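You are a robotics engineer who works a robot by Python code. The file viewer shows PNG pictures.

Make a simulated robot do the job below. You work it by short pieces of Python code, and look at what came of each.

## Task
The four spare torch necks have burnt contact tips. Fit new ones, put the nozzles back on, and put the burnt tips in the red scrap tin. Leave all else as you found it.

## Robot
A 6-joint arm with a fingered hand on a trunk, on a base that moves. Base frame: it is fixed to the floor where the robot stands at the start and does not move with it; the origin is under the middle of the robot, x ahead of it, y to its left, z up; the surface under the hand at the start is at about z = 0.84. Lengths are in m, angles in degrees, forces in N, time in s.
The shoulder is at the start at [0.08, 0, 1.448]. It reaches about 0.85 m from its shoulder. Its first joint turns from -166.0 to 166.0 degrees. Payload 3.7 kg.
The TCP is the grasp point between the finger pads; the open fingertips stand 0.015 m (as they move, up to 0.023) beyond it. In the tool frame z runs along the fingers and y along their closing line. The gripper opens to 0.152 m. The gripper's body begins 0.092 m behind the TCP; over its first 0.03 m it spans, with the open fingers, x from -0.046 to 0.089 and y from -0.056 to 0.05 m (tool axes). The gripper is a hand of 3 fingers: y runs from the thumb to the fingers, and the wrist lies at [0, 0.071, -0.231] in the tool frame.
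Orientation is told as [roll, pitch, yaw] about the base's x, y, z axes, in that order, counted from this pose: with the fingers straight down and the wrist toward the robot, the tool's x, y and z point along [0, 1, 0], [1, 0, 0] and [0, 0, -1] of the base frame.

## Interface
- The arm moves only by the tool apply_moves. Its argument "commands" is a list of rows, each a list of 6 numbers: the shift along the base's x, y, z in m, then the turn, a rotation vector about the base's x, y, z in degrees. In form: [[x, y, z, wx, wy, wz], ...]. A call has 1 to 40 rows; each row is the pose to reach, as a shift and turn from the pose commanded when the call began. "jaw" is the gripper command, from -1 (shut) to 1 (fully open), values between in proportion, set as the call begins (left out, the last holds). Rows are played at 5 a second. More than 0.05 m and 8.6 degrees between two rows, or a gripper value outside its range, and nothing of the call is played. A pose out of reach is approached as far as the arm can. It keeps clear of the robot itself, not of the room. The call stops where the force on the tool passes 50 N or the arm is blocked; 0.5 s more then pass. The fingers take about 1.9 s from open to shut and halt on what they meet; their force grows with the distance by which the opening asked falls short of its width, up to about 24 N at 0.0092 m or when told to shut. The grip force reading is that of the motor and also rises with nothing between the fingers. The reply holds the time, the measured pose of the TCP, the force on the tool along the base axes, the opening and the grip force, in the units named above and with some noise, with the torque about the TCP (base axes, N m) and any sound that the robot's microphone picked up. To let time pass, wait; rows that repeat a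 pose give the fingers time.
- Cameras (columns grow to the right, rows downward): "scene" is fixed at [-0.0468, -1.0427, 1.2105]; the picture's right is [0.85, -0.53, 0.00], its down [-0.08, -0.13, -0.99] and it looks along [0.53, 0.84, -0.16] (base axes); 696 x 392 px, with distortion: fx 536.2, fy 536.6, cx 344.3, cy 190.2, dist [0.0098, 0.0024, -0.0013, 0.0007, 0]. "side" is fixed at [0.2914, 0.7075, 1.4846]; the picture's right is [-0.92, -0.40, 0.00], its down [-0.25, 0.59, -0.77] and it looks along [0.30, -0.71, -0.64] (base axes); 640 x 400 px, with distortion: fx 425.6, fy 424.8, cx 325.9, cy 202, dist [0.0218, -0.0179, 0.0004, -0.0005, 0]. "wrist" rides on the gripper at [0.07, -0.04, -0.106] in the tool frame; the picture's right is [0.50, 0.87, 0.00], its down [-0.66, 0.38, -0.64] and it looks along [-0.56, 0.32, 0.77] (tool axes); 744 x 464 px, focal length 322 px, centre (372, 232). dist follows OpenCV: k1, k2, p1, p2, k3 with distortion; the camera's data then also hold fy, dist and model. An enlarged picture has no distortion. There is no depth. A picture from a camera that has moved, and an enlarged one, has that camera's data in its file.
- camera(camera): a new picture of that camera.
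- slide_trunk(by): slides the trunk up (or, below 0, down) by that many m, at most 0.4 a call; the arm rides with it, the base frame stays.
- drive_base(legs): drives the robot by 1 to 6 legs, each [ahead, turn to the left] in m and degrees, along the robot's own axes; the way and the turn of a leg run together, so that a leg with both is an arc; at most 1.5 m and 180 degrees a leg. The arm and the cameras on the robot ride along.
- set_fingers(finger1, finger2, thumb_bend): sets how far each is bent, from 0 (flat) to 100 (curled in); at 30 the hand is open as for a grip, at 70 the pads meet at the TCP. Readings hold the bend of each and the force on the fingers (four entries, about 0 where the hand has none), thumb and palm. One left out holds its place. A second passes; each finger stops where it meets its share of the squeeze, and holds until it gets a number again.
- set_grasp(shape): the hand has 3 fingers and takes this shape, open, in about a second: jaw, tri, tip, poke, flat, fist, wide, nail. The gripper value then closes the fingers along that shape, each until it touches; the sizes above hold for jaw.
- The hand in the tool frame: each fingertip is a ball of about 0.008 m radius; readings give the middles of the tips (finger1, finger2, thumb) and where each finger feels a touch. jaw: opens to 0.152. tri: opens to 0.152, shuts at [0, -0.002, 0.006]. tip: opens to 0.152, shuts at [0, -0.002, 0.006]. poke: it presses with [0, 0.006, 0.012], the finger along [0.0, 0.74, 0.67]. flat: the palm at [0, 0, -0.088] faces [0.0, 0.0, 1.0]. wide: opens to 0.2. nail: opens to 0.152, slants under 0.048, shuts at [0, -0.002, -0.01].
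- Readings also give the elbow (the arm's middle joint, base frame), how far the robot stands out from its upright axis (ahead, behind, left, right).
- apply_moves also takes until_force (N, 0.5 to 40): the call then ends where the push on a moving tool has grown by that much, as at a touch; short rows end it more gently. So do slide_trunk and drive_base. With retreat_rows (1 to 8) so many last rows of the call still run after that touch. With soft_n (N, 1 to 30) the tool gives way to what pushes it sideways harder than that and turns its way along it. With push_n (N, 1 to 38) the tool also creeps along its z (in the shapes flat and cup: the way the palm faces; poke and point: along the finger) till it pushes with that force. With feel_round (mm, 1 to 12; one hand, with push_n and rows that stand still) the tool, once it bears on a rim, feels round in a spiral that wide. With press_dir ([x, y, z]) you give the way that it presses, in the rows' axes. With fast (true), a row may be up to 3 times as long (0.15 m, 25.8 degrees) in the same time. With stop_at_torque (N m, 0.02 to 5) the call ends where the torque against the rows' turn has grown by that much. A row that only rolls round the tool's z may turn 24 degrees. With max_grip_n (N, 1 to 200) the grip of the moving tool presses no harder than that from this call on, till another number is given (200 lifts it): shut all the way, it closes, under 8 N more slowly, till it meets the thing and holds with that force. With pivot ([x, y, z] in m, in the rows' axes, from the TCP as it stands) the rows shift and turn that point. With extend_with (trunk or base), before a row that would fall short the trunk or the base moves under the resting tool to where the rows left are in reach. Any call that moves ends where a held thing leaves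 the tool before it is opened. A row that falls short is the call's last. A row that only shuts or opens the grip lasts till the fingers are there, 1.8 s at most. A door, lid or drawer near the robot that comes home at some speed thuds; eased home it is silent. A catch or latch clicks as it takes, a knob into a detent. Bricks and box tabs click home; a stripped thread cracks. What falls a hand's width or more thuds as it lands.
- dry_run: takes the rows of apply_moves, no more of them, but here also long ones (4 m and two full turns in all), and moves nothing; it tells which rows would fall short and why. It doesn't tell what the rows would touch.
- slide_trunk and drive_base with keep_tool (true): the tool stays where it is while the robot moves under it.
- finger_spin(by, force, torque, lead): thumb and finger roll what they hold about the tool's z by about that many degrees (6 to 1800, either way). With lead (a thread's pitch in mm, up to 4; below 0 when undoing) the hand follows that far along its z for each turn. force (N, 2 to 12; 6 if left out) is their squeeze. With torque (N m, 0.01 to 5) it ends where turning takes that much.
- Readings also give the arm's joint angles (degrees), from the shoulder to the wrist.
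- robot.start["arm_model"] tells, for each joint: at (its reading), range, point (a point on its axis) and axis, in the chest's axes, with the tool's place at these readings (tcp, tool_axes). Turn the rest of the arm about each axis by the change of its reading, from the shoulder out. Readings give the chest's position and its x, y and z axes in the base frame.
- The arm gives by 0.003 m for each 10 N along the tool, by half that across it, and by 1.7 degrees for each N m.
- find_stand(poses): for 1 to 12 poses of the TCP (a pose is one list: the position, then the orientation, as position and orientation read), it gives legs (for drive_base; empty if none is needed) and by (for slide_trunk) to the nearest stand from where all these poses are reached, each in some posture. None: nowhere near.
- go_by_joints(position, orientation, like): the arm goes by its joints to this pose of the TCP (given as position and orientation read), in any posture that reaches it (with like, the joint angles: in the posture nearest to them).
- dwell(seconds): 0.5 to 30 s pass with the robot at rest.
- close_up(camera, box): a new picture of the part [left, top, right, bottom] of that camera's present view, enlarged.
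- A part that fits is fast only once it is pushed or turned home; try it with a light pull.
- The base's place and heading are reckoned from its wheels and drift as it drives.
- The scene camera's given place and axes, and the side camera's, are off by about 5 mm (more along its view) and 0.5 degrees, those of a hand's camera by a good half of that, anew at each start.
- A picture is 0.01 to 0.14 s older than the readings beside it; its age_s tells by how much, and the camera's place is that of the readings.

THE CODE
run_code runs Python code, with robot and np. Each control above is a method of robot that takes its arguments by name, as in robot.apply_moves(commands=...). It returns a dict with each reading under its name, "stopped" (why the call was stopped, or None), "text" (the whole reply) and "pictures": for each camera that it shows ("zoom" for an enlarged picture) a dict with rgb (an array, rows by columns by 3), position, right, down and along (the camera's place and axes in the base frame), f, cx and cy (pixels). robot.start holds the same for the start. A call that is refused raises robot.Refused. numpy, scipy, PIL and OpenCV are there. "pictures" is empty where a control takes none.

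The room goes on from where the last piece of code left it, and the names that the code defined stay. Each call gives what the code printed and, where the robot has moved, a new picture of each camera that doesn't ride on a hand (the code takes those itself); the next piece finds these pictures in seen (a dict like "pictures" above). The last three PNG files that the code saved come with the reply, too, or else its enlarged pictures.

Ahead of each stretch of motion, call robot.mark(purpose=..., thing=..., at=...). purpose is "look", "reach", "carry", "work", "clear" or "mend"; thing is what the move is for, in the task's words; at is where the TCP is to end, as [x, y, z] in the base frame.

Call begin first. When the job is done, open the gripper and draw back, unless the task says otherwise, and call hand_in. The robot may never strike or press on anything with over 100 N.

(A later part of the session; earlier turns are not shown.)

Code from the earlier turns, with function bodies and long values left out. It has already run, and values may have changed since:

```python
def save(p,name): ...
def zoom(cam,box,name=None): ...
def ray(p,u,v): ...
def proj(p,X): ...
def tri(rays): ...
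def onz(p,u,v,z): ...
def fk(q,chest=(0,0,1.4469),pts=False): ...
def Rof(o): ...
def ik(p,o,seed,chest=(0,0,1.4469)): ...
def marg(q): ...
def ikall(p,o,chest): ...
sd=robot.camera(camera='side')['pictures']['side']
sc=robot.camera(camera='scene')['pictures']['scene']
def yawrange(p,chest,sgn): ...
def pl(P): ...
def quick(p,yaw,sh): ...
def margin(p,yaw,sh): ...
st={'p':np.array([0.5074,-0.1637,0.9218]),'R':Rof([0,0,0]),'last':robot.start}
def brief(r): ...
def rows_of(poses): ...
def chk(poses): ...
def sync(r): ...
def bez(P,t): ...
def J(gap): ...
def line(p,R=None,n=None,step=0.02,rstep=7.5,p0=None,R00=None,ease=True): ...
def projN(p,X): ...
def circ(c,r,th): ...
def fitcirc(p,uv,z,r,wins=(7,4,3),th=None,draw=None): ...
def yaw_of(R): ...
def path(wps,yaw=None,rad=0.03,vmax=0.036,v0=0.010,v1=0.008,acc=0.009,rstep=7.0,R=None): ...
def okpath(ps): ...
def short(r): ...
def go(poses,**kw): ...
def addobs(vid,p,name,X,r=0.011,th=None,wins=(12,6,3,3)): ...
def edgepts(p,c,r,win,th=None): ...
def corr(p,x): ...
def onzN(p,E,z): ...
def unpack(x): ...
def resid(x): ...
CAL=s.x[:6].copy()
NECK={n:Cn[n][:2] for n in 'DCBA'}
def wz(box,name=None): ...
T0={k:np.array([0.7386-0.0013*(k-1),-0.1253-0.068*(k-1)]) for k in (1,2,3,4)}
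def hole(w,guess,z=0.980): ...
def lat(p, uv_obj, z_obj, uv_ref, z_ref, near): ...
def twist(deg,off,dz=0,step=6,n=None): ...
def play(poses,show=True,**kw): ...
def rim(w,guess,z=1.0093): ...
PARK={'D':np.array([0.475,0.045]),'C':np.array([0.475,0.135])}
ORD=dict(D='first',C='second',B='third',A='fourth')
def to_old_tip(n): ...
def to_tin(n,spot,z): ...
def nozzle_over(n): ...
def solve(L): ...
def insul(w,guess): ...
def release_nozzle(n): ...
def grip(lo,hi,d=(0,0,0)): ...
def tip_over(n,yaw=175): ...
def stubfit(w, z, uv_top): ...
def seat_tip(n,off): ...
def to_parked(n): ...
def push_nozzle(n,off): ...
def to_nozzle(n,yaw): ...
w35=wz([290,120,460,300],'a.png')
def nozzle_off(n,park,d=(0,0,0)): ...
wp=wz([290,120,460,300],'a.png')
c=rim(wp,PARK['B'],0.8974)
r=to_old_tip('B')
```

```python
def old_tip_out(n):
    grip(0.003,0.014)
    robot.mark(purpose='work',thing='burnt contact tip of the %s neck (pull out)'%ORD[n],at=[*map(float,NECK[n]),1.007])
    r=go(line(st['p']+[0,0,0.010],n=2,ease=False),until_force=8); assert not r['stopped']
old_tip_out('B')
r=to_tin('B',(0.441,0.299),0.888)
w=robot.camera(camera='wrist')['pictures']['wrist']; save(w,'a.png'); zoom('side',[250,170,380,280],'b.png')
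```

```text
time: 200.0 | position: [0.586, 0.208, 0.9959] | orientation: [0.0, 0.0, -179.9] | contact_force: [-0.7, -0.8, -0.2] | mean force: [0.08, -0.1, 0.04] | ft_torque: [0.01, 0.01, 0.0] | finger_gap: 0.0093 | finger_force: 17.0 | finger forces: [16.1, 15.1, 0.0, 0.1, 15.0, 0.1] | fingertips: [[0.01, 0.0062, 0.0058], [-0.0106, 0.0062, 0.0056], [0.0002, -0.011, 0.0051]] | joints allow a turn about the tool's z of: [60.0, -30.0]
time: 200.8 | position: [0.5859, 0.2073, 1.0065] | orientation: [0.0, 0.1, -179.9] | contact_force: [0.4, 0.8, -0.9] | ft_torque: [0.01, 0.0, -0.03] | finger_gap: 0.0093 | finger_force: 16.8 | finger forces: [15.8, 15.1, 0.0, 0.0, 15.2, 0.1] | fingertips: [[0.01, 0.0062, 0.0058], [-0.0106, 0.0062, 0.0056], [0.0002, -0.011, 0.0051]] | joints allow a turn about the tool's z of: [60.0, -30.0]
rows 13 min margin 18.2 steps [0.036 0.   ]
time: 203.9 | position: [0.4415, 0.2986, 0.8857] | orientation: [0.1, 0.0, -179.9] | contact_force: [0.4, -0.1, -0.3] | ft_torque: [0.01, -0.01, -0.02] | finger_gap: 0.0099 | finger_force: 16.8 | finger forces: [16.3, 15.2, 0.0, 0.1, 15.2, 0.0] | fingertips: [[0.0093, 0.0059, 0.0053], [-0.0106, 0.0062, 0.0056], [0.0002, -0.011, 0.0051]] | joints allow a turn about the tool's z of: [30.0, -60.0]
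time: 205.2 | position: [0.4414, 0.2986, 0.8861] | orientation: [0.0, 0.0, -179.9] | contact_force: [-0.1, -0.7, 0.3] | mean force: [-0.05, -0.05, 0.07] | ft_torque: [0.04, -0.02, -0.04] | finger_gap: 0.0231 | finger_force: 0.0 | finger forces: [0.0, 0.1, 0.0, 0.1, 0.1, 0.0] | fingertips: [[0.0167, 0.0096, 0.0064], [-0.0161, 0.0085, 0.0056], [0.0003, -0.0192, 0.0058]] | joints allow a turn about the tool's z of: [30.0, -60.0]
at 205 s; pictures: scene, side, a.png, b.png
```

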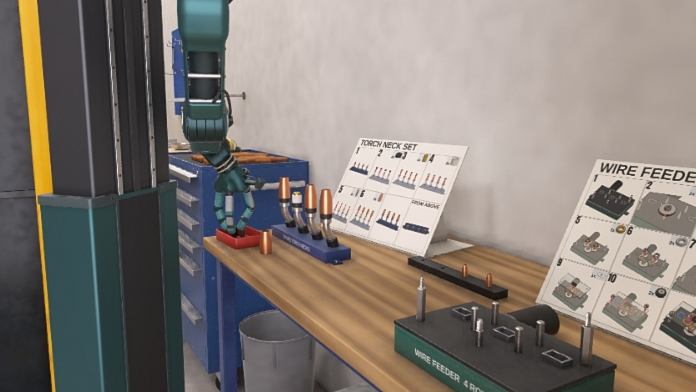

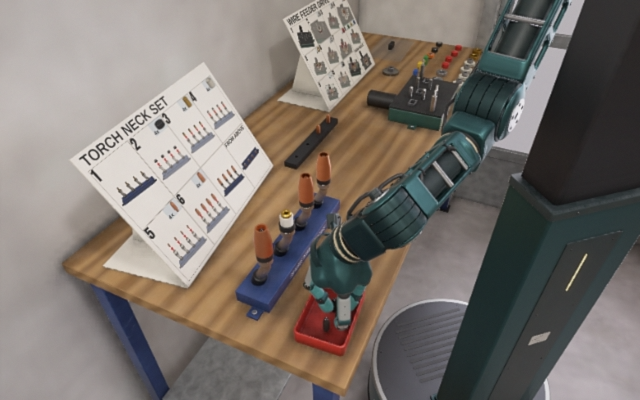

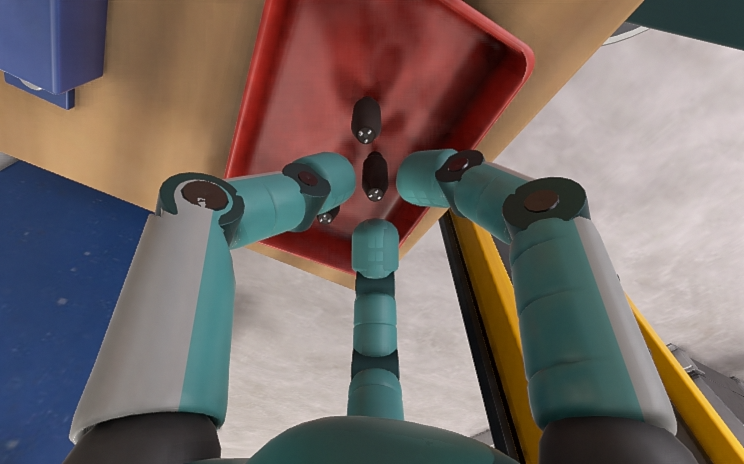

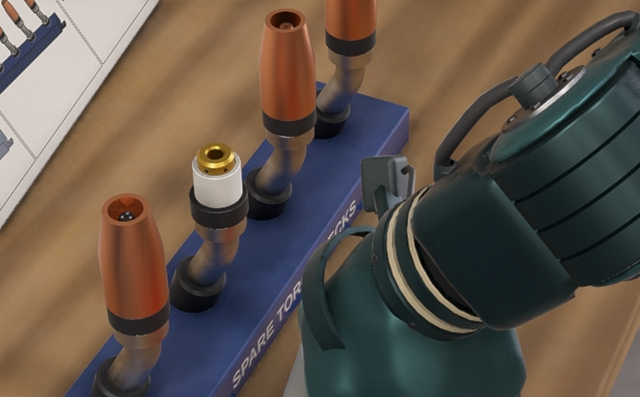

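```python
print('feeder card',tri([ray(sc,536,301),ray(sd,330,112)]),tri([ray(sc,596,159),ray(sd,280,22)]))
def to_new_tip(n,k,yaw):
    x,y=st['p'][:2]
    ps=path([(x,y,0.955),(0.468,-0.02,0.96),(*T0[k],0.95),(*T0[k],0.8745)],yaw=yaw,rad=[0.04,0.10,0.04],vmax=0.045); assert okpath(ps)>0
    print('least distance to a neck',min(np.linalg.norm(p[:2]-NECK[m]) for p,R in ps for m in 'DCBA'))
    d=robot.dry_run(commands=rows_of(ps))['text']; assert d.startswith('every'),d
    robot.mark(purpose='reach',thing='%s new contact tip'%ORD[n],at=[*map(float,T0[k]),0.8745])
    return go(ps)
r=to_new_tip('B',3,142)
w37=wz([320,130,430,240],'a.png'); w=corr(robot.camera(camera='wrist')['pictures']['wrist'],CAL); save(w,'b.png')
```

```text
feeder card (array([ 0.7651, -0.4225,  0.8458]), [0.0023992863898773076, 0.0023992863898774715]) (array([ 0.9231, -0.4212,  1.103 ]), [0.0025203839140664356, 0.0025203839140668757])
rows 23 min margin 15.1 steps [0.045 3.249]
least distance to a neck 0.11282167675263796
time: 210.3 | position: [0.7362, -0.26, 0.8735] | orientation: [0.2, 0.1, 142.0] | contact_force: [-1.0, 0.3, 0.1] | ft_torque: [0.04, 0.02, -0.01] | finger_gap: 0.0231 | finger_force: 0.1 | finger forces: [0.1, 0.1, 0.0, 0.1, 0.1, 0.0] | fingertips: [[0.0167, 0.0096, 0.0064], [-0.0161, 0.0085, 0.0056], [0.0003, -0.0192, 0.0058]] | joints allow a turn about the tool's z of: [50.0, -20.0]
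at 210 s; pictures: scene, side, a.png, b.png
```

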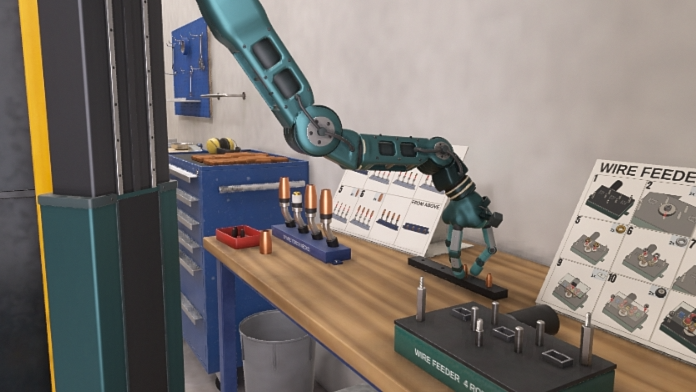

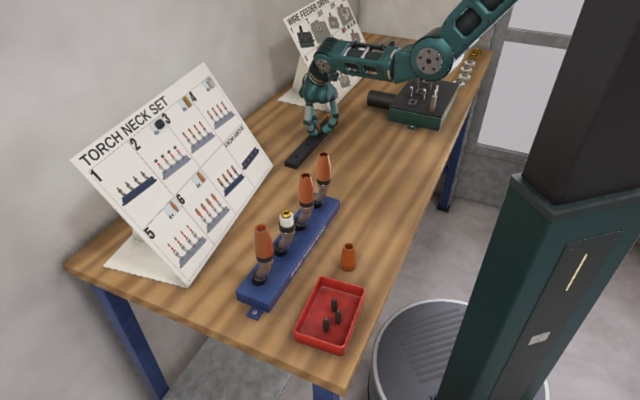

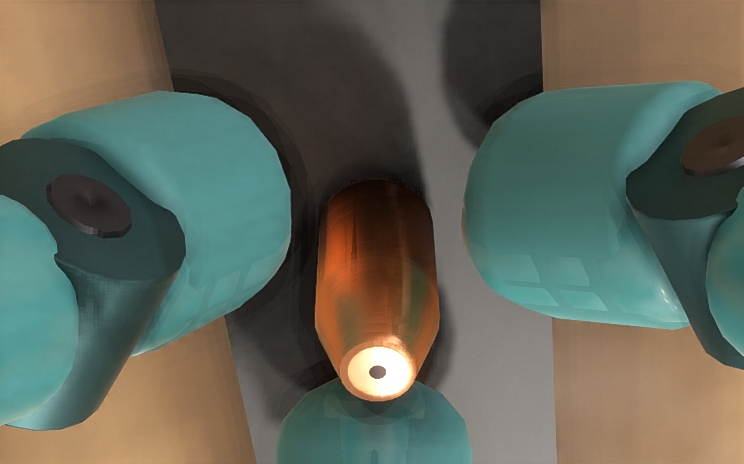

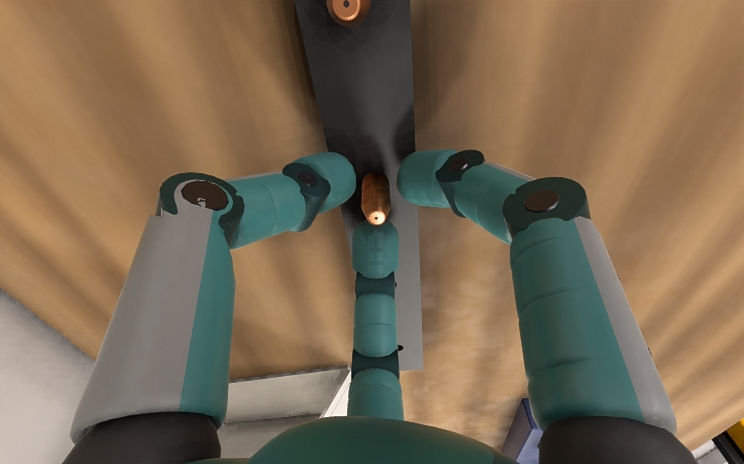

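```python
print('t4',onz(w,346,4,0.881))
grip(0.003,0.014)
r=tip_over('B',yaw=180)
w38=wz([320,110,430,240],'a.png'); zs38=zoom('scene',[267,168,325,218],'b.png'); zd38=zoom('side',[262,185,312,235],'c.png')
h=hole(w38,NECK['B']); print(h)
```

```text
t4 [ 0.7357 -0.3284  0.881 ]
time: 212.0 | position: [0.7362, -0.2603, 0.8738] | orientation: [0.3, 0.1, 142.0] | contact_force: [-0.7, -0.5, 0.6] | mean force: [0.06, -0.19, 0.1] | ft_torque: [-0.01, 0.01, 0.01] | finger_gap: 0.0097 | finger_force: 16.4 | finger forces: [15.2, 13.2, 0.1, 0.0, 15.0, 0.1] | fingertips: [[0.0095, 0.006, 0.0066], [-0.0086, 0.0044, 0.005], [-0.0002, -0.0118, 0.0056]] | joints allow a turn about the tool's z of: [50.0, -20.0]
rows 21 min margin 18.9 steps [0.04  3.721]
time: 216.5 | position: [0.5848, 0.2075, 1.012] | orientation: [0.1, 0.0, -180.0] | contact_force: [1.1, -0.1, -0.4] | ft_torque: [0.0, 0.01, 0.03] | finger_gap: 0.0099 | finger_force: 17.1 | finger forces: [16.1, 14.0, 0.1, 0.0, 16.6, 0.0] | fingertips: [[0.0083, 0.0051, 0.0063], [-0.0086, 0.0044, 0.005], [-0.0002, -0.0118, 0.0056]] | joints allow a turn about the tool's z of: [60.0, -30.0]
(array([0.5842, 0.2073, 0.98  ]), np.float64(0.005132782796895708), 0.035047661492408885)
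at 217 s; pictures: scene, side, a.png, b.png, c.png
```

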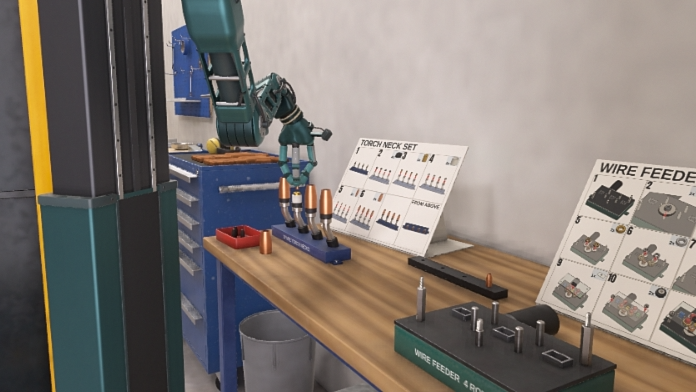

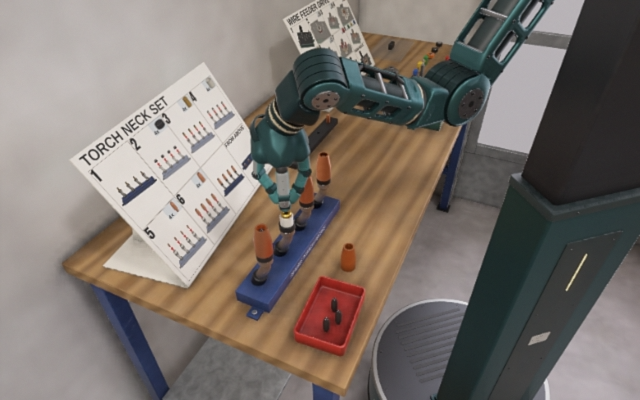

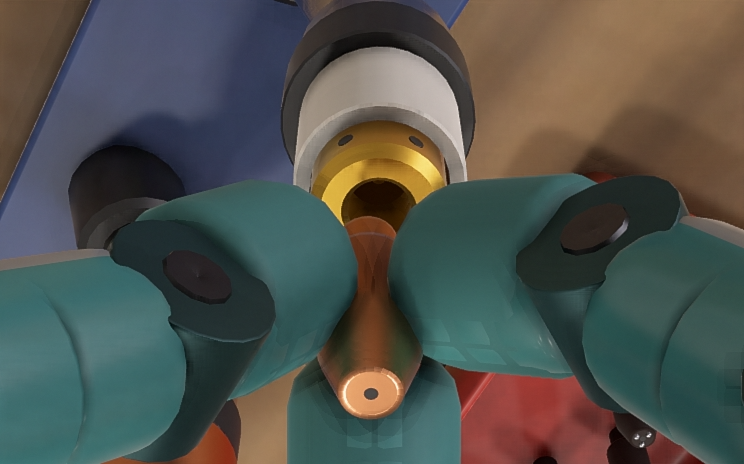

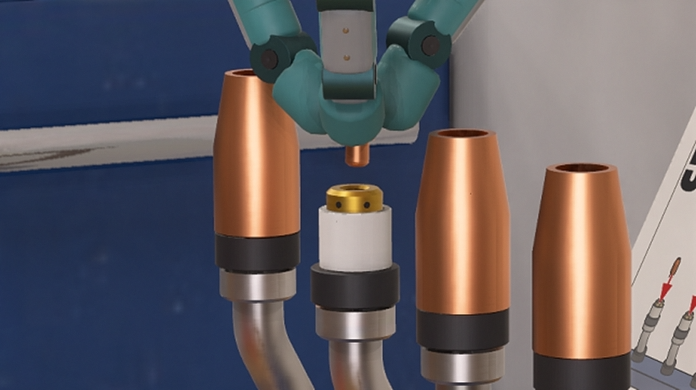

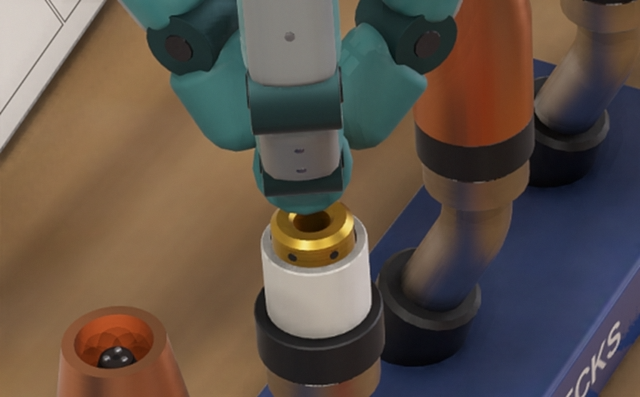

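```python
sb=stubfit(w38,0.9882+0.0006,(371.5,216)); print(sb-h[0][:2])
off=solve([lat(zs38,(357,160),0,(354.7,200),0,NECK['B']),lat(w38,(371.5,228),0,projN(w38,h[0]),0,NECK['B'])])
off=(off+sb-h[0][:2])/2; print(off)
r=seat_tip('B',off)
w39=wz([320,110,430,240],'a.png'); zs39=zoom('scene',[267,168,325,218],'b.png')
```

```text
[0.001  0.0003]
[np.float64(0.96), np.float64(0.99)] -> [1.1141 0.0605]
[0.001  0.0002]
time: 218.7 | position: [0.5837, 0.2063, 0.9954] | orientation: [0.0, 0.1, -180.0] | contact_force: [1.7, -0.1, 0.2] | ft_torque: [0.0, -0.01, -0.04] | finger_gap: 0.0096 | finger_force: 22.9 | finger forces: [22.3, 18.1, 0.0, 0.0, 23.6, 0.1] | fingertips: [[0.0091, 0.0041, 0.0052], [-0.0086, 0.0044, 0.005], [-0.0002, -0.0118, 0.0056]] | joints allow a turn about the tool's z of: [60.0, -30.0] | stopped in row 8: the force on the tool changed by as much as was asked; the commanded pose now lies on the row's line, as far along as the tool got
at 219 s; pictures: scene, side, a.png, b.png
```

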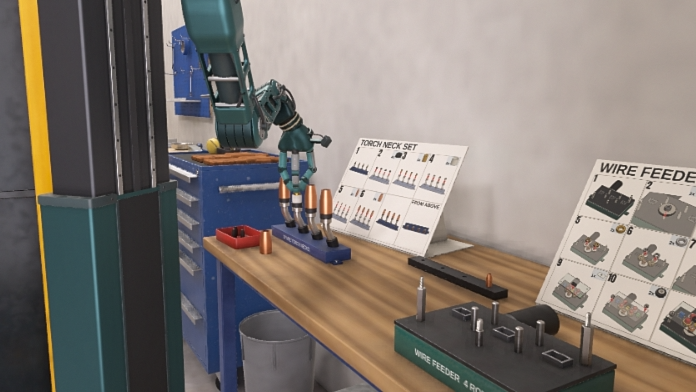

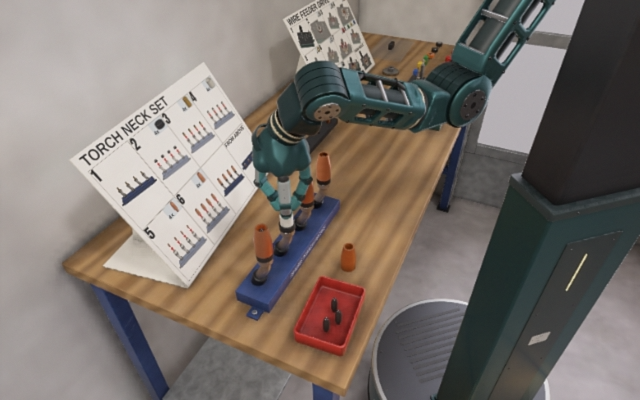

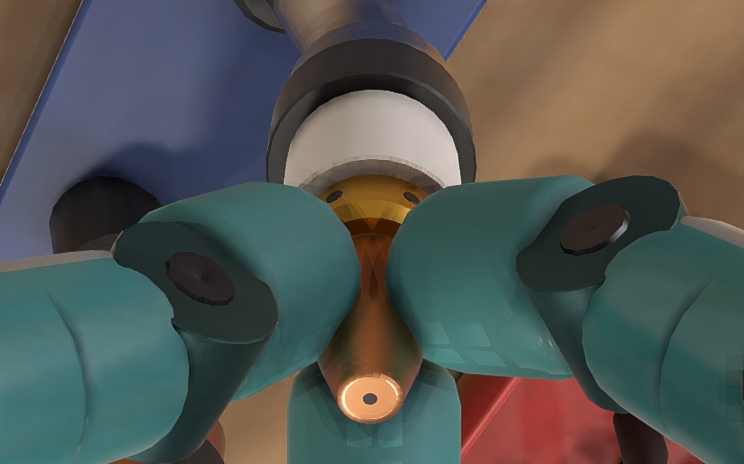

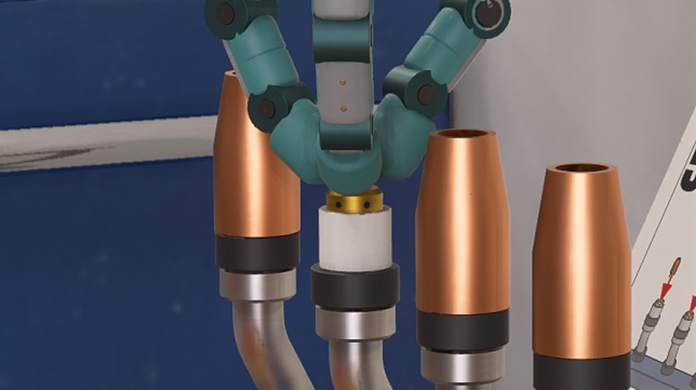

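```python
r=to_parked('B')
wp=wz([290,120,460,300],'a.png'); print(rim(wp,PARK['B'],0.8974))
zs40=zoom('scene',[267,168,325,218],'b.png'); zd40=zoom('side',[262,185,312,235],'c.png')
```

```text
time: 220.2 | position: [0.5839, 0.2065, 0.9951] | orientation: [0.0, 0.1, -180.0] | contact_force: [-0.6, 0.8, -0.4] | mean force: [0.14, -0.03, 0.55] | ft_torque: [-0.01, 0.02, 0.01] | finger_gap: 0.0514 | finger_force: 0.0 | finger forces: [0.0, 0.0, 0.1, 0.0, 0.0, 0.0] | fingertips: [[0.0291, 0.0169, 0.0059], [-0.0283, 0.0173, 0.0061], [0.0, -0.0321, 0.0063]] | joints allow a turn about the tool's z of: [60.0, -30.0]
rows 13 min margin 14.5 steps [0.034 0.   ]
time: 223.3 | position: [0.4773, 0.1654, 0.8634] | orientation: [0.0, 0.1, -180.0] | contact_force: [-0.8, -0.5, 0.2] | ft_torque: [0.04, 0.01, 0.03] | finger_gap: 0.0518 | finger_force: 0.1 | finger forces: [0.0, 0.1, 0.1, 0.1, 0.0, 0.0] | fingertips: [[0.0291, 0.0169, 0.0059], [-0.0283, 0.0173, 0.0061], [0.0, -0.0321, 0.0063]] | joints allow a turn about the tool's z of: [90.0, -40.0]
(array([0.4758, 0.1638, 0.8974]), np.float64(0.01064972423939977), 0.018479524797416526)
at 223 s; pictures: scene, side, a.png, b.png, c.png
```

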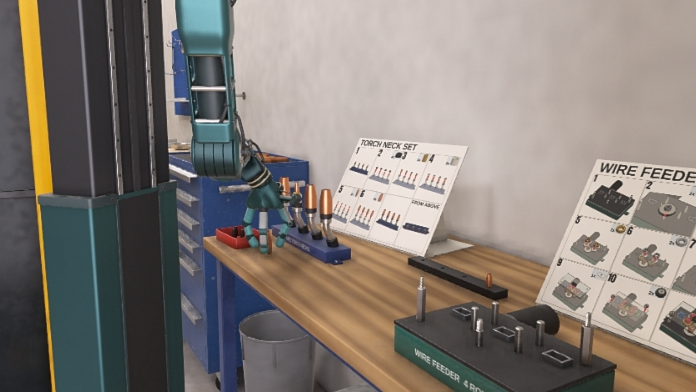

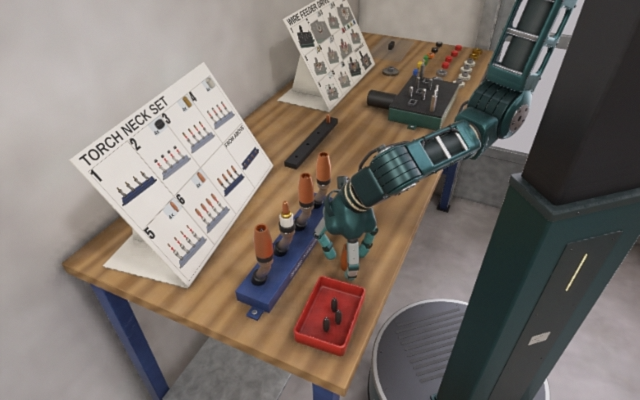

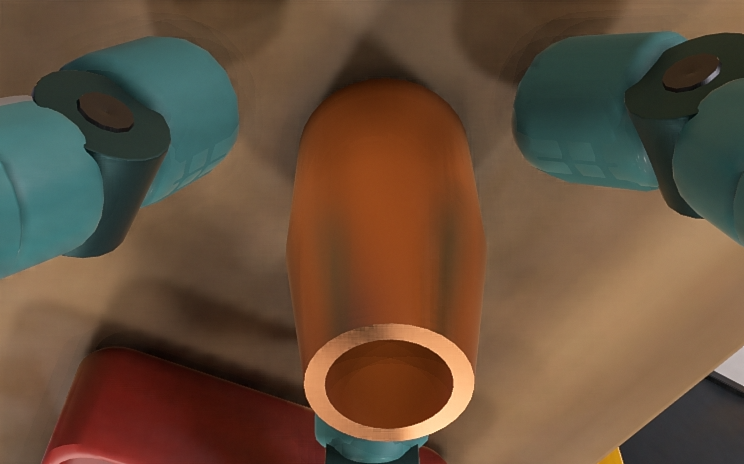

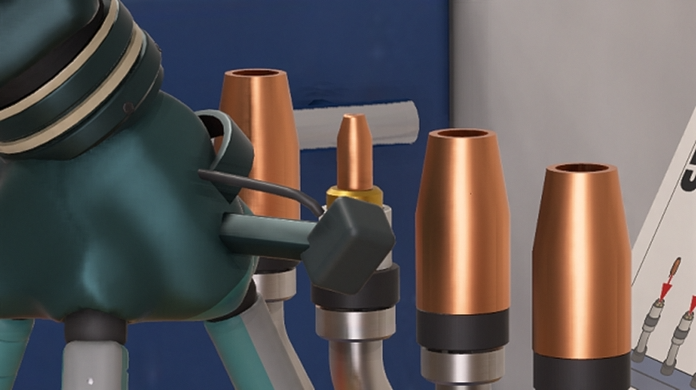

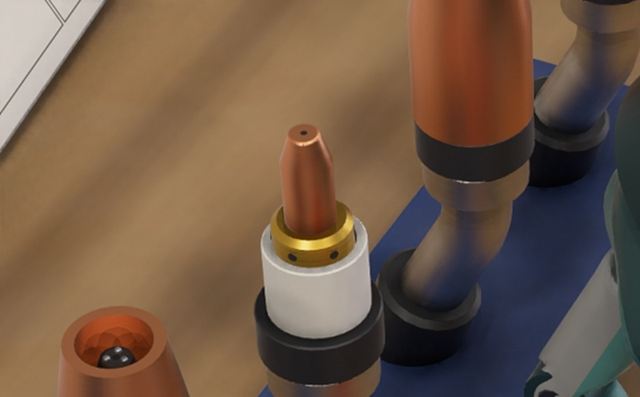

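```python
def nozzle_over(n,d=(0,0,0)):
    grip(0.02,0.033,d)
    x,y=st['p'][:2]; N=NECK[n]
    ps=path([(x,y,0.97),(0.495,(y+N[1])/2,1.058),(*N,1.062),(*N,1.010)],rad=[0.04,0.05,0.018],vmax=0.034,v0=0.008); assert okpath(ps)>0
    robot.mark(purpose='carry',thing='nozzle of the %s torch neck (back on)'%ORD[n],at=[*map(float,N),0.977])
    return go(ps)
r=nozzle_over('B',d=(-0.0007,-0.0003,0))
w41=wz([290,100,460,300],'a.png'); zs41=zoom('scene',[267,168,325,218],'b.png'); zd41=zoom('side',[262,185,312,235],'c.png')
print(rim(w41,NECK['B'],r['position'][2]+0.0335))
```

```text
time: 226.0 | position: [0.4755, 0.1653, 0.8636] | orientation: [0.0, 0.1, -180.0] | contact_force: [-0.6, 0.6, 0.3] | mean force: [0.32, -0.09, 0.12] | ft_torque: [-0.02, 0.0, -0.01] | finger_gap: 0.0268 | finger_force: 21.5 | finger forces: [17.2, 16.0, 0.0, 0.0, 17.4, 0.1] | fingertips: [[0.0164, 0.0094, 0.0052], [-0.0182, 0.0109, 0.0051], [-0.0001, -0.019, 0.0043]] | joints allow a turn about the tool's z of: [80.0, -40.0]
rows 14 min margin 12.3 steps [0.034 0.   ]
time: 229.3 | position: [0.5854, 0.2072, 1.0107] | orientation: [0.0, 0.1, -180.0] | contact_force: [-0.4, 0.3, -0.8] | ft_torque: [-0.01, 0.0, -0.01] | finger_gap: 0.0269 | finger_force: 24.1 | finger forces: [21.5, 19.6, 0.0, 0.0, 21.4, 0.0] | fingertips: [[0.0164, 0.0094, 0.0052], [-0.0182, 0.0109, 0.0051], [-0.0001, -0.019, 0.0043]] | joints allow a turn about the tool's z of: [60.0, -30.0]
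(array([0.5835, 0.2085, 1.0442]), np.float64(0.010959509831754123), 0.04879572915436267)
at 229 s; pictures: scene, side, a.png, b.png, c.png
```

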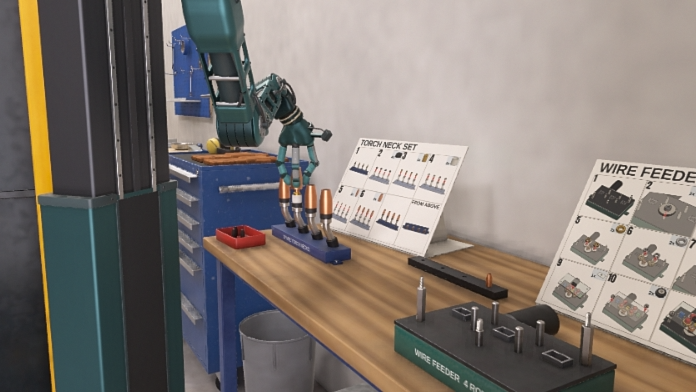

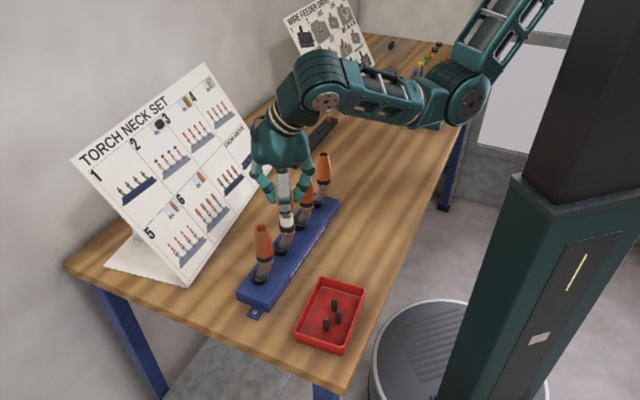

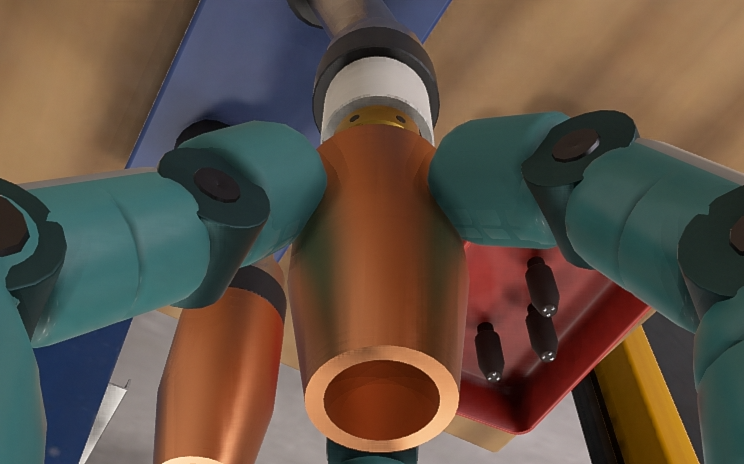

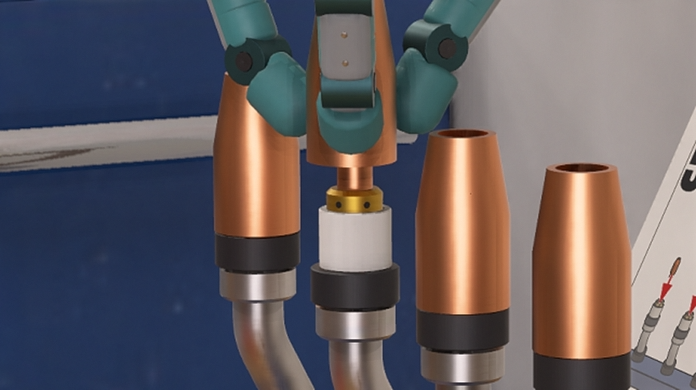

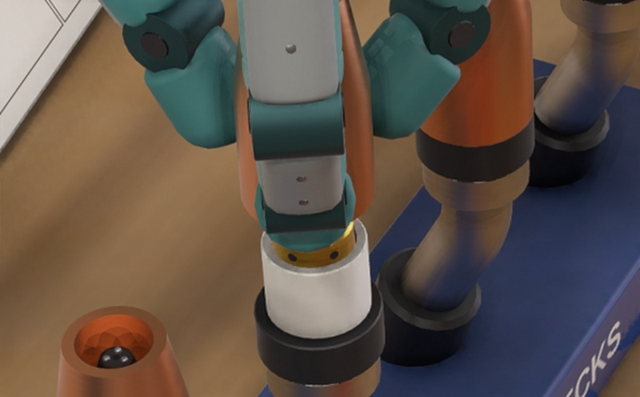

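```python
off=solve([lat(zs41,(351.5,158),0,(355.5,275),0,NECK['B']),lat(zd41,(307.5,185),0,(320,315),0,NECK['B'])])
r=push_nozzle('B',off*np.array([1,0.8]))
w42=wz([290,120,460,300],'a.png'); zs42=zoom('scene',[267,168,325,218],'b.png')
```

```text
[np.float64(-0.79), np.float64(-0.5)] -> [-0.2067  1.3327]
time: 231.0 | position: [0.5854, 0.2058, 0.9853] | orientation: [-0.1, 0.1, 180.1] | contact_force: [0.6, 0.3, 0.1] | ft_torque: [-0.02, 0.0, 0.0] | finger_gap: 0.0268 | finger_force: 24.2 | finger forces: [22.4, 19.4, 0.0, 0.1, 21.3, 0.0] | fingertips: [[0.0164, 0.0094, 0.0052], [-0.0182, 0.0109, 0.0051], [-0.0001, -0.019, 0.0043]] | joints allow a turn about the tool's z of: [70.0, -30.0]
time: 232.7 | position: [0.5862, 0.2053, 0.9734] | orientation: [-0.3, 0.3, -180.0] | contact_force: [1.3, -3.3, 10.8] | ft_torque: [-0.01, 0.01, 0.01] | finger_gap: 0.0271 | finger_force: 24.4 | finger forces: [25.6, 20.9, 0.0, 0.0, 22.9, 0.0] | fingertips: [[0.0164, 0.0094, 0.0052], [-0.0182, 0.0109, 0.0051], [-0.0001, -0.019, 0.0043]] | joints allow a turn about the tool's z of: [100.0, -30.0] | heard: snap
at 233 s; pictures: scene, side, a.png, b.png
```

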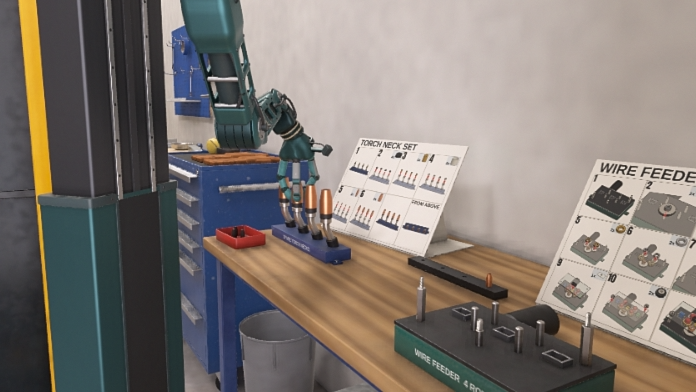

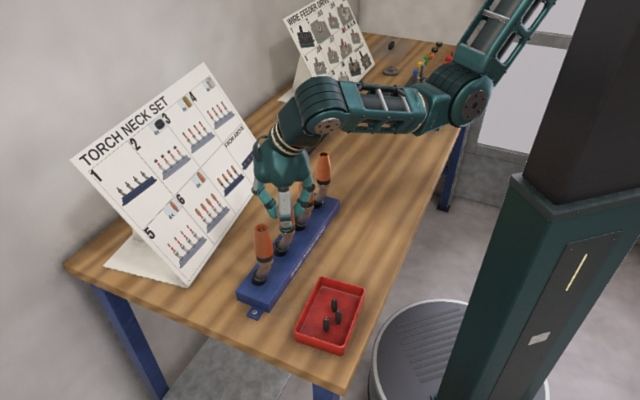

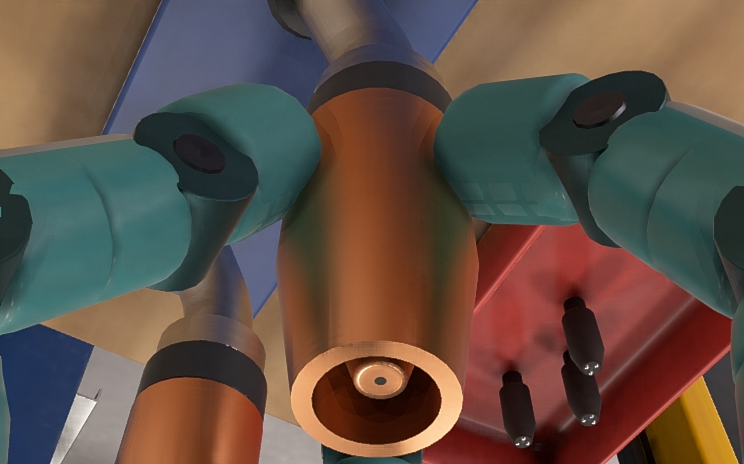

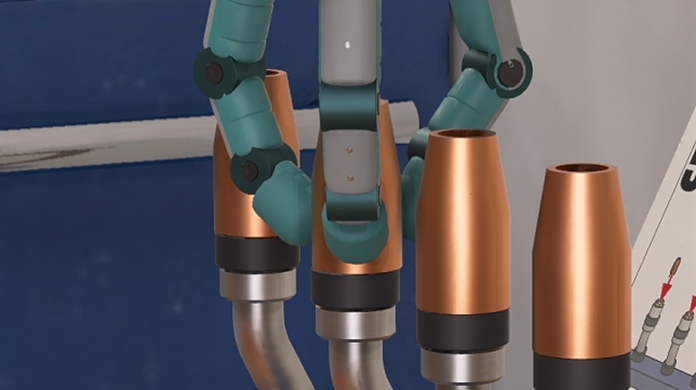

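```python
NECK['A']=np.array([0.5860,0.2872])
release_nozzle('B')
r=to_nozzle('A',185)
w43=wz([290,120,460,300],'a.png'); print(rim(w43,NECK['A']))
zoom('scene',[260,160,376,250],'b.png')
```

```text
time: 233.6 | position: [0.5856, 0.2058, 0.9746] | orientation: [0.0, 0.1, -180.1] | contact_force: [0.2, -1.4, -0.2] | ft_torque: [0.01, -0.02, 0.02] | finger_gap: 0.038 | finger_force: 0.1 | finger forces: [0.0, 0.0, 0.0, 0.1, 0.0, 0.0] | fingertips: [[0.0208, 0.0114, 0.005], [-0.0232, 0.0134, 0.0049], [0.0001, -0.026, 0.0047]] | joints allow a turn about the tool's z of: [100.0, -30.0]
rows 11 min margin 21.5 steps [0.024 0.864]
time: 236.2 | position: [0.5864, 0.2872, 0.978] | orientation: [0.1, 0.3, -175.1] | contact_force: [-0.1, 0.3, -0.2] | ft_torque: [-0.04, -0.03, -0.03] | finger_gap: 0.0477 | finger_force: 0.0 | finger forces: [0.1, 0.0, 0.0, 0.1, 0.0, 0.0] | fingertips: [[0.0273, 0.0165, 0.0069], [-0.0271, 0.0158, 0.0059], [-0.0006, -0.0317, 0.0065]] | joints allow a turn about the tool's z of: [40.0, -40.0]
(array([0.5861, 0.2866, 1.0093]), np.float64(0.010781570052548694), 0.03040319032863309)
at 236 s; pictures: scene, side, a.png, b.png
```

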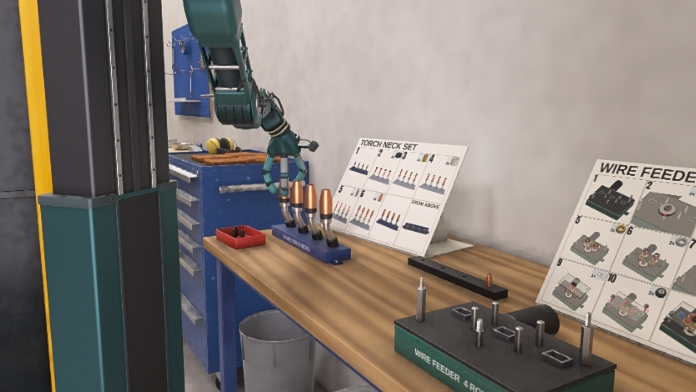

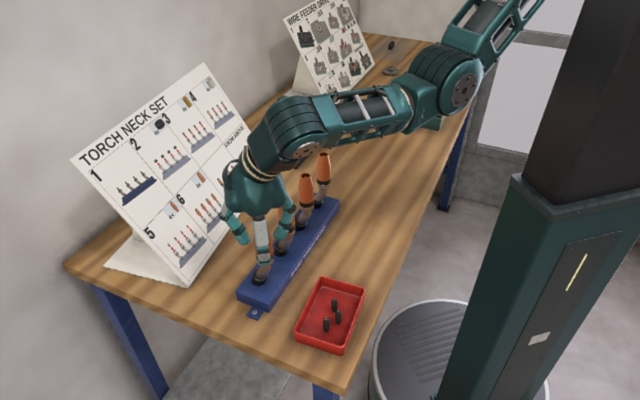

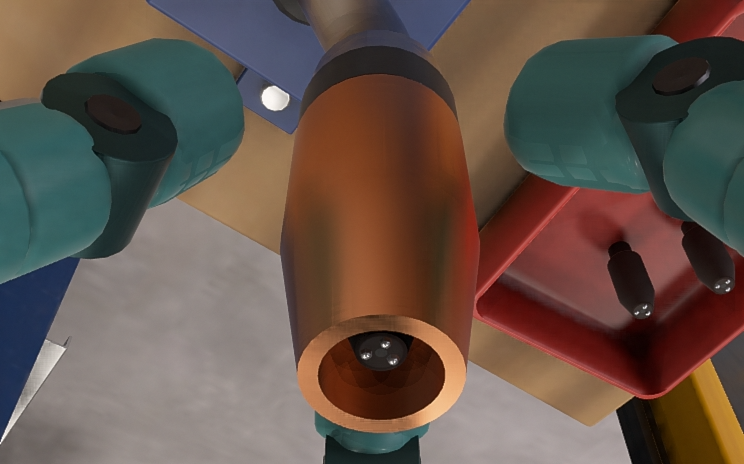

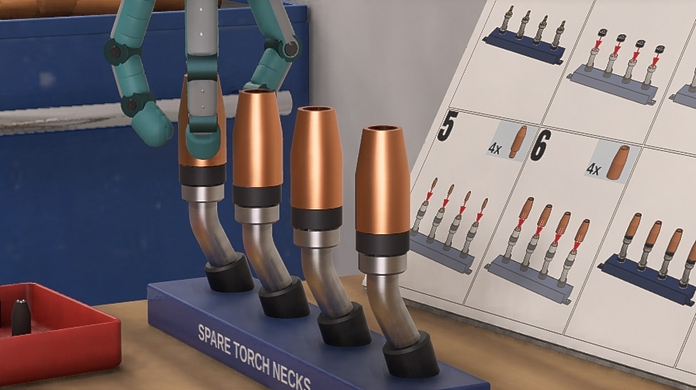

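```python
PARK['A']=np.array([0.473,0.168])
r=nozzle_off('A',PARK['A'])
wp=wz([290,120,460,300],'a.png'); c=rim(wp,PARK['A'],0.8974); print(c); PARK['A']=(c[0][:2]+np.array(r['position'][:2]))/2
zoom('scene',[230,165,346,285],'b.png')
```

```text
time: 239.2 | position: [0.5862, 0.2879, 0.9764] | orientation: [0.2, 0.2, -174.7] | contact_force: [-0.7, -0.2, -0.5] | mean force: [-0.18, -0.19, -0.09] | ft_torque: [-0.03, -0.02, 0.13] | finger_gap: 0.0266 | finger_force: 24.4 | finger forces: [20.8, 21.0, 0.0, 0.0, 21.1, 0.1] | fingertips: [[0.0186, 0.0102, 0.0055], [-0.017, 0.01, 0.0054], [0.001, -0.0203, 0.005]] | joints allow a turn about the tool's z of: [40.0, -40.0]
time: 241.3 | position: [0.5863, 0.2875, 0.9888] | orientation: [0.2, 0.0, -175.0] | contact_force: [-0.4, -1.3, -1.4] | ft_torque: [0.02, 0.0, -0.01] | finger_gap: 0.0249 | finger_force: 16.8 | finger forces: [14.4, 14.0, 0.0, 0.0, 13.4, 0.0] | fingertips: [[0.016, 0.0088, 0.0054], [-0.0158, 0.0086, 0.005], [0.0004, -0.0175, 0.0049]] | joints allow a turn about the tool's z of: [40.0, -40.0] | heard: pop
rows 15 min margin 15.5 steps [0.034 0.   ]
time: 244.8 | position: [0.4746, 0.1682, 0.8706] | orientation: [0.1, 0.0, -175.0] | contact_force: [0.0, 0.5, -0.9] | ft_torque: [-0.01, 0.0, 0.01] | finger_gap: 0.0254 | finger_force: 23.9 | finger forces: [20.8, 20.6, 0.0, 0.0, 21.2, 0.0] | fingertips: [[0.016, 0.0088, 0.0054], [-0.0158, 0.0086, 0.005], [0.0004, -0.0175, 0.0049]] | joints allow a turn about the tool's z of: [80.0, -40.0]
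time: 246.2 | position: [0.4741, 0.167, 0.864] | orientation: [0.1, 0.0, -175.0] | contact_force: [0.6, -1.3, 0.0] | ft_torque: [0.0, -0.04, 0.02] | finger_gap: 0.0255 | finger_force: 23.6 | finger forces: [21.0, 20.8, 0.0, 0.0, 21.5, 0.1] | fingertips: [[0.016, 0.0088, 0.0054], [-0.0158, 0.0086, 0.005], [0.0004, -0.0175, 0.0049]] | joints allow a turn about the tool's z of: [90.0, -40.0] | stopped in row 4: the force on the tool changed by as much as was asked; the commanded pose now lies on the row's line, as far along as the tool got
(array([0.4743, 0.1652, 0.8974]), np.float64(0.010567671659837229), 0.032489855967782894)
at 246 s; pictures: scene, side, a.png, b.png
```

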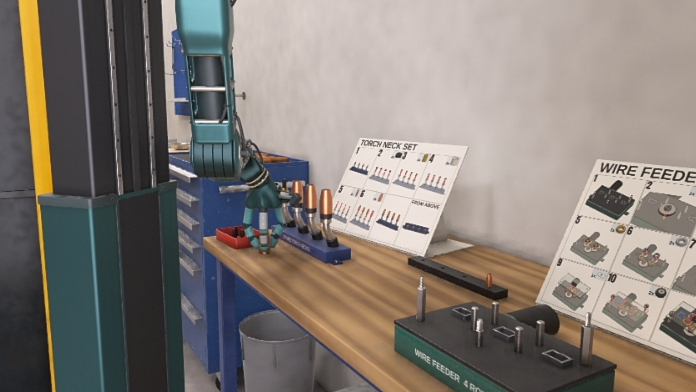

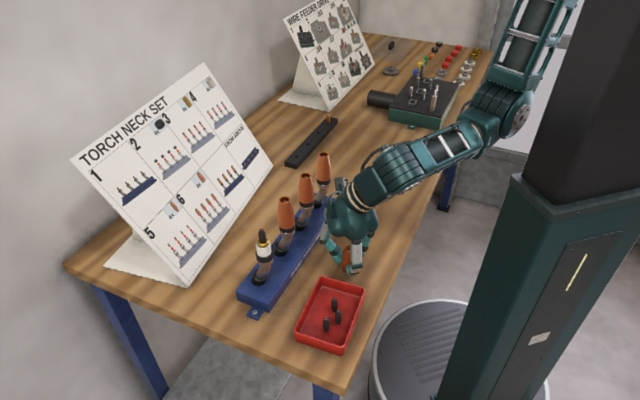

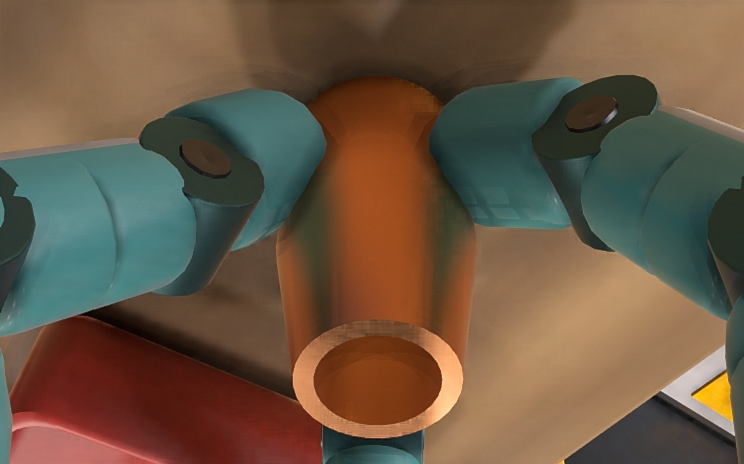

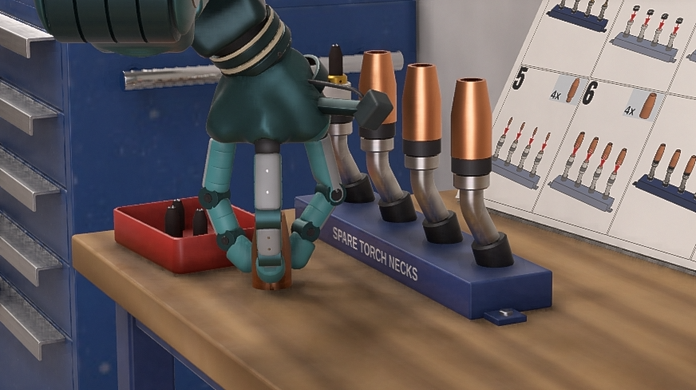

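```python
r=to_old_tip('A')
w44=wz([320,130,430,240],'a.png')
```

```text
time: 247.6 | position: [0.4741, 0.1671, 0.8639] | orientation: [0.2, 0.0, -175.0] | contact_force: [0.1, 0.1, -0.3] | mean force: [-0.04, 0.1, 0.57] | ft_torque: [0.01, 0.01, -0.01] | finger_gap: 0.0468 | finger_force: 0.1 | finger forces: [0.1, 0.1, 0.1, 0.1, 0.1, 0.0] | fingertips: [[0.0271, 0.015, 0.0065], [-0.0271, 0.0161, 0.0062], [0.0002, -0.0314, 0.0059]] | joints allow a turn about the tool's z of: [90.0, -40.0]
rows 15 min margin 15.5 steps [0.034 0.   ]
time: 251.0 | position: [0.5872, 0.287, 0.9968] | orientation: [0.1, 0.1, -175.0] | contact_force: [-0.1, 0.0, 0.0] | ft_torque: [0.02, -0.02, 0.0] | finger_gap: 0.0462 | finger_force: 0.0 | finger forces: [0.0, 0.1, 0.0, 0.0, 0.0, 0.0] | fingertips: [[0.0271, 0.0164, 0.0062], [-0.0271, 0.0161, 0.0062], [0.0002, -0.0314, 0.0059]] | joints allow a turn about the tool's z of: [40.0, -40.0]
at 251 s; pictures: scene, side, a.png
```

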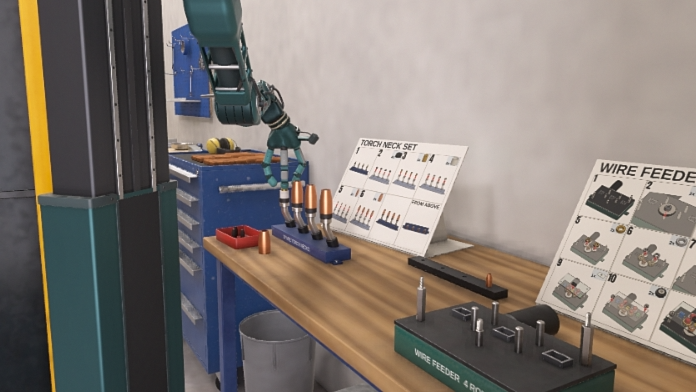

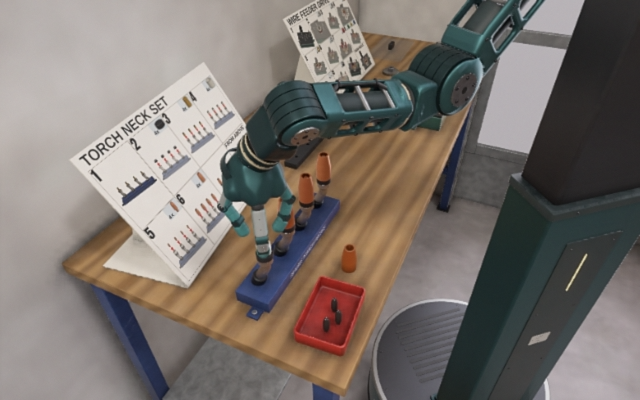

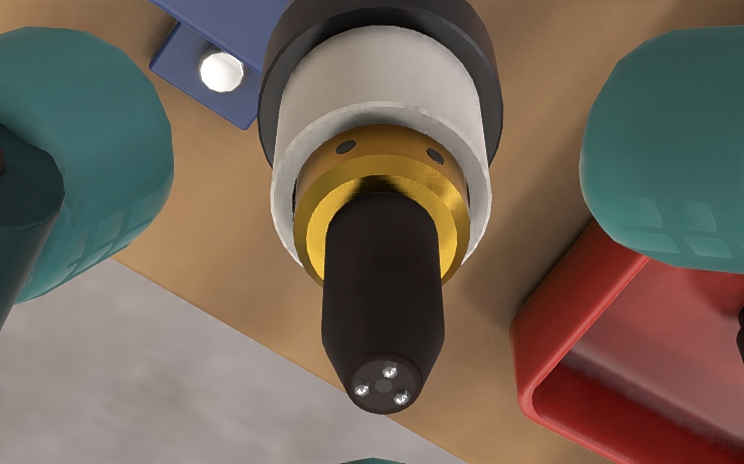

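```python
old_tip_out('A')
r=to_tin('A',(0.477,0.301),0.895)
w=robot.camera(camera='wrist')['pictures']['wrist']; save(w,'a.png')
```

```text
time: 253.9 | position: [0.5864, 0.2874, 0.9953] | orientation: [0.2, 0.0, -175.0] | contact_force: [0.5, 0.4, 0.2] | mean force: [0.12, 0.02, -0.04] | ft_torque: [0.01, 0.01, 0.0] | finger_gap: 0.0086 | finger_force: 16.2 | finger forces: [15.2, 15.8, 0.0, 0.0, 15.4, 0.1] | fingertips: [[0.0106, 0.0061, 0.0049], [-0.0108, 0.0063, 0.0043], [0.0002, -0.0098, 0.0044]] | joints allow a turn about the tool's z of: [40.0, -40.0]
time: 254.7 | position: [0.5868, 0.2867, 1.006] | orientation: [0.1, 0.1, -175.0] | contact_force: [-0.5, 0.7, -1.2] | ft_torque: [0.0, 0.0, -0.03] | finger_gap: 0.0086 | finger_force: 16.3 | finger forces: [15.1, 16.0, 0.0, 0.0, 15.2, 0.1] | fingertips: [[0.0106, 0.0061, 0.0049], [-0.0108, 0.0063, 0.0043], [0.0002, -0.0098, 0.0044]] | joints allow a turn about the tool's z of: [50.0, -40.0]
rows 12 min margin 17.8 steps [0.034 1.101]
time: 257.5 | position: [0.4779, 0.3006, 0.8936] | orientation: [0.2, -0.1, -179.7] | contact_force: [0.2, 0.3, 0.2] | ft_torque: [0.01, 0.01, -0.01] | finger_gap: 0.0086 | finger_force: 24.1 | finger forces: [21.4, 21.5, 0.1, 0.1, 21.2, 0.0] | fingertips: [[0.0107, 0.0058, 0.0051], [-0.0108, 0.0063, 0.0043], [0.0006, -0.0088, 0.0045]] | joints allow a turn about the tool's z of: [30.0, -50.0]
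time: 258.9 | position: [0.4779, 0.3004, 0.8939] | orientation: [0.1, 0.0, -179.7] | contact_force: [0.1, -0.1, -0.3] | mean force: [0.09, -0.01, -0.03] | ft_torque: [-0.04, 0.02, 0.02] | finger_gap: 0.022 | finger_force: 0.1 | finger forces: [0.0, 0.1, 0.0, 0.0, 0.0, 0.1] | fingertips: [[0.0165, 0.009, 0.006], [-0.0169, 0.0096, 0.0063], [0.0003, -0.0194, 0.0055]] | joints allow a turn about the tool's z of: [30.0, -50.0]
at 259 s; pictures: scene, side, a.png
```

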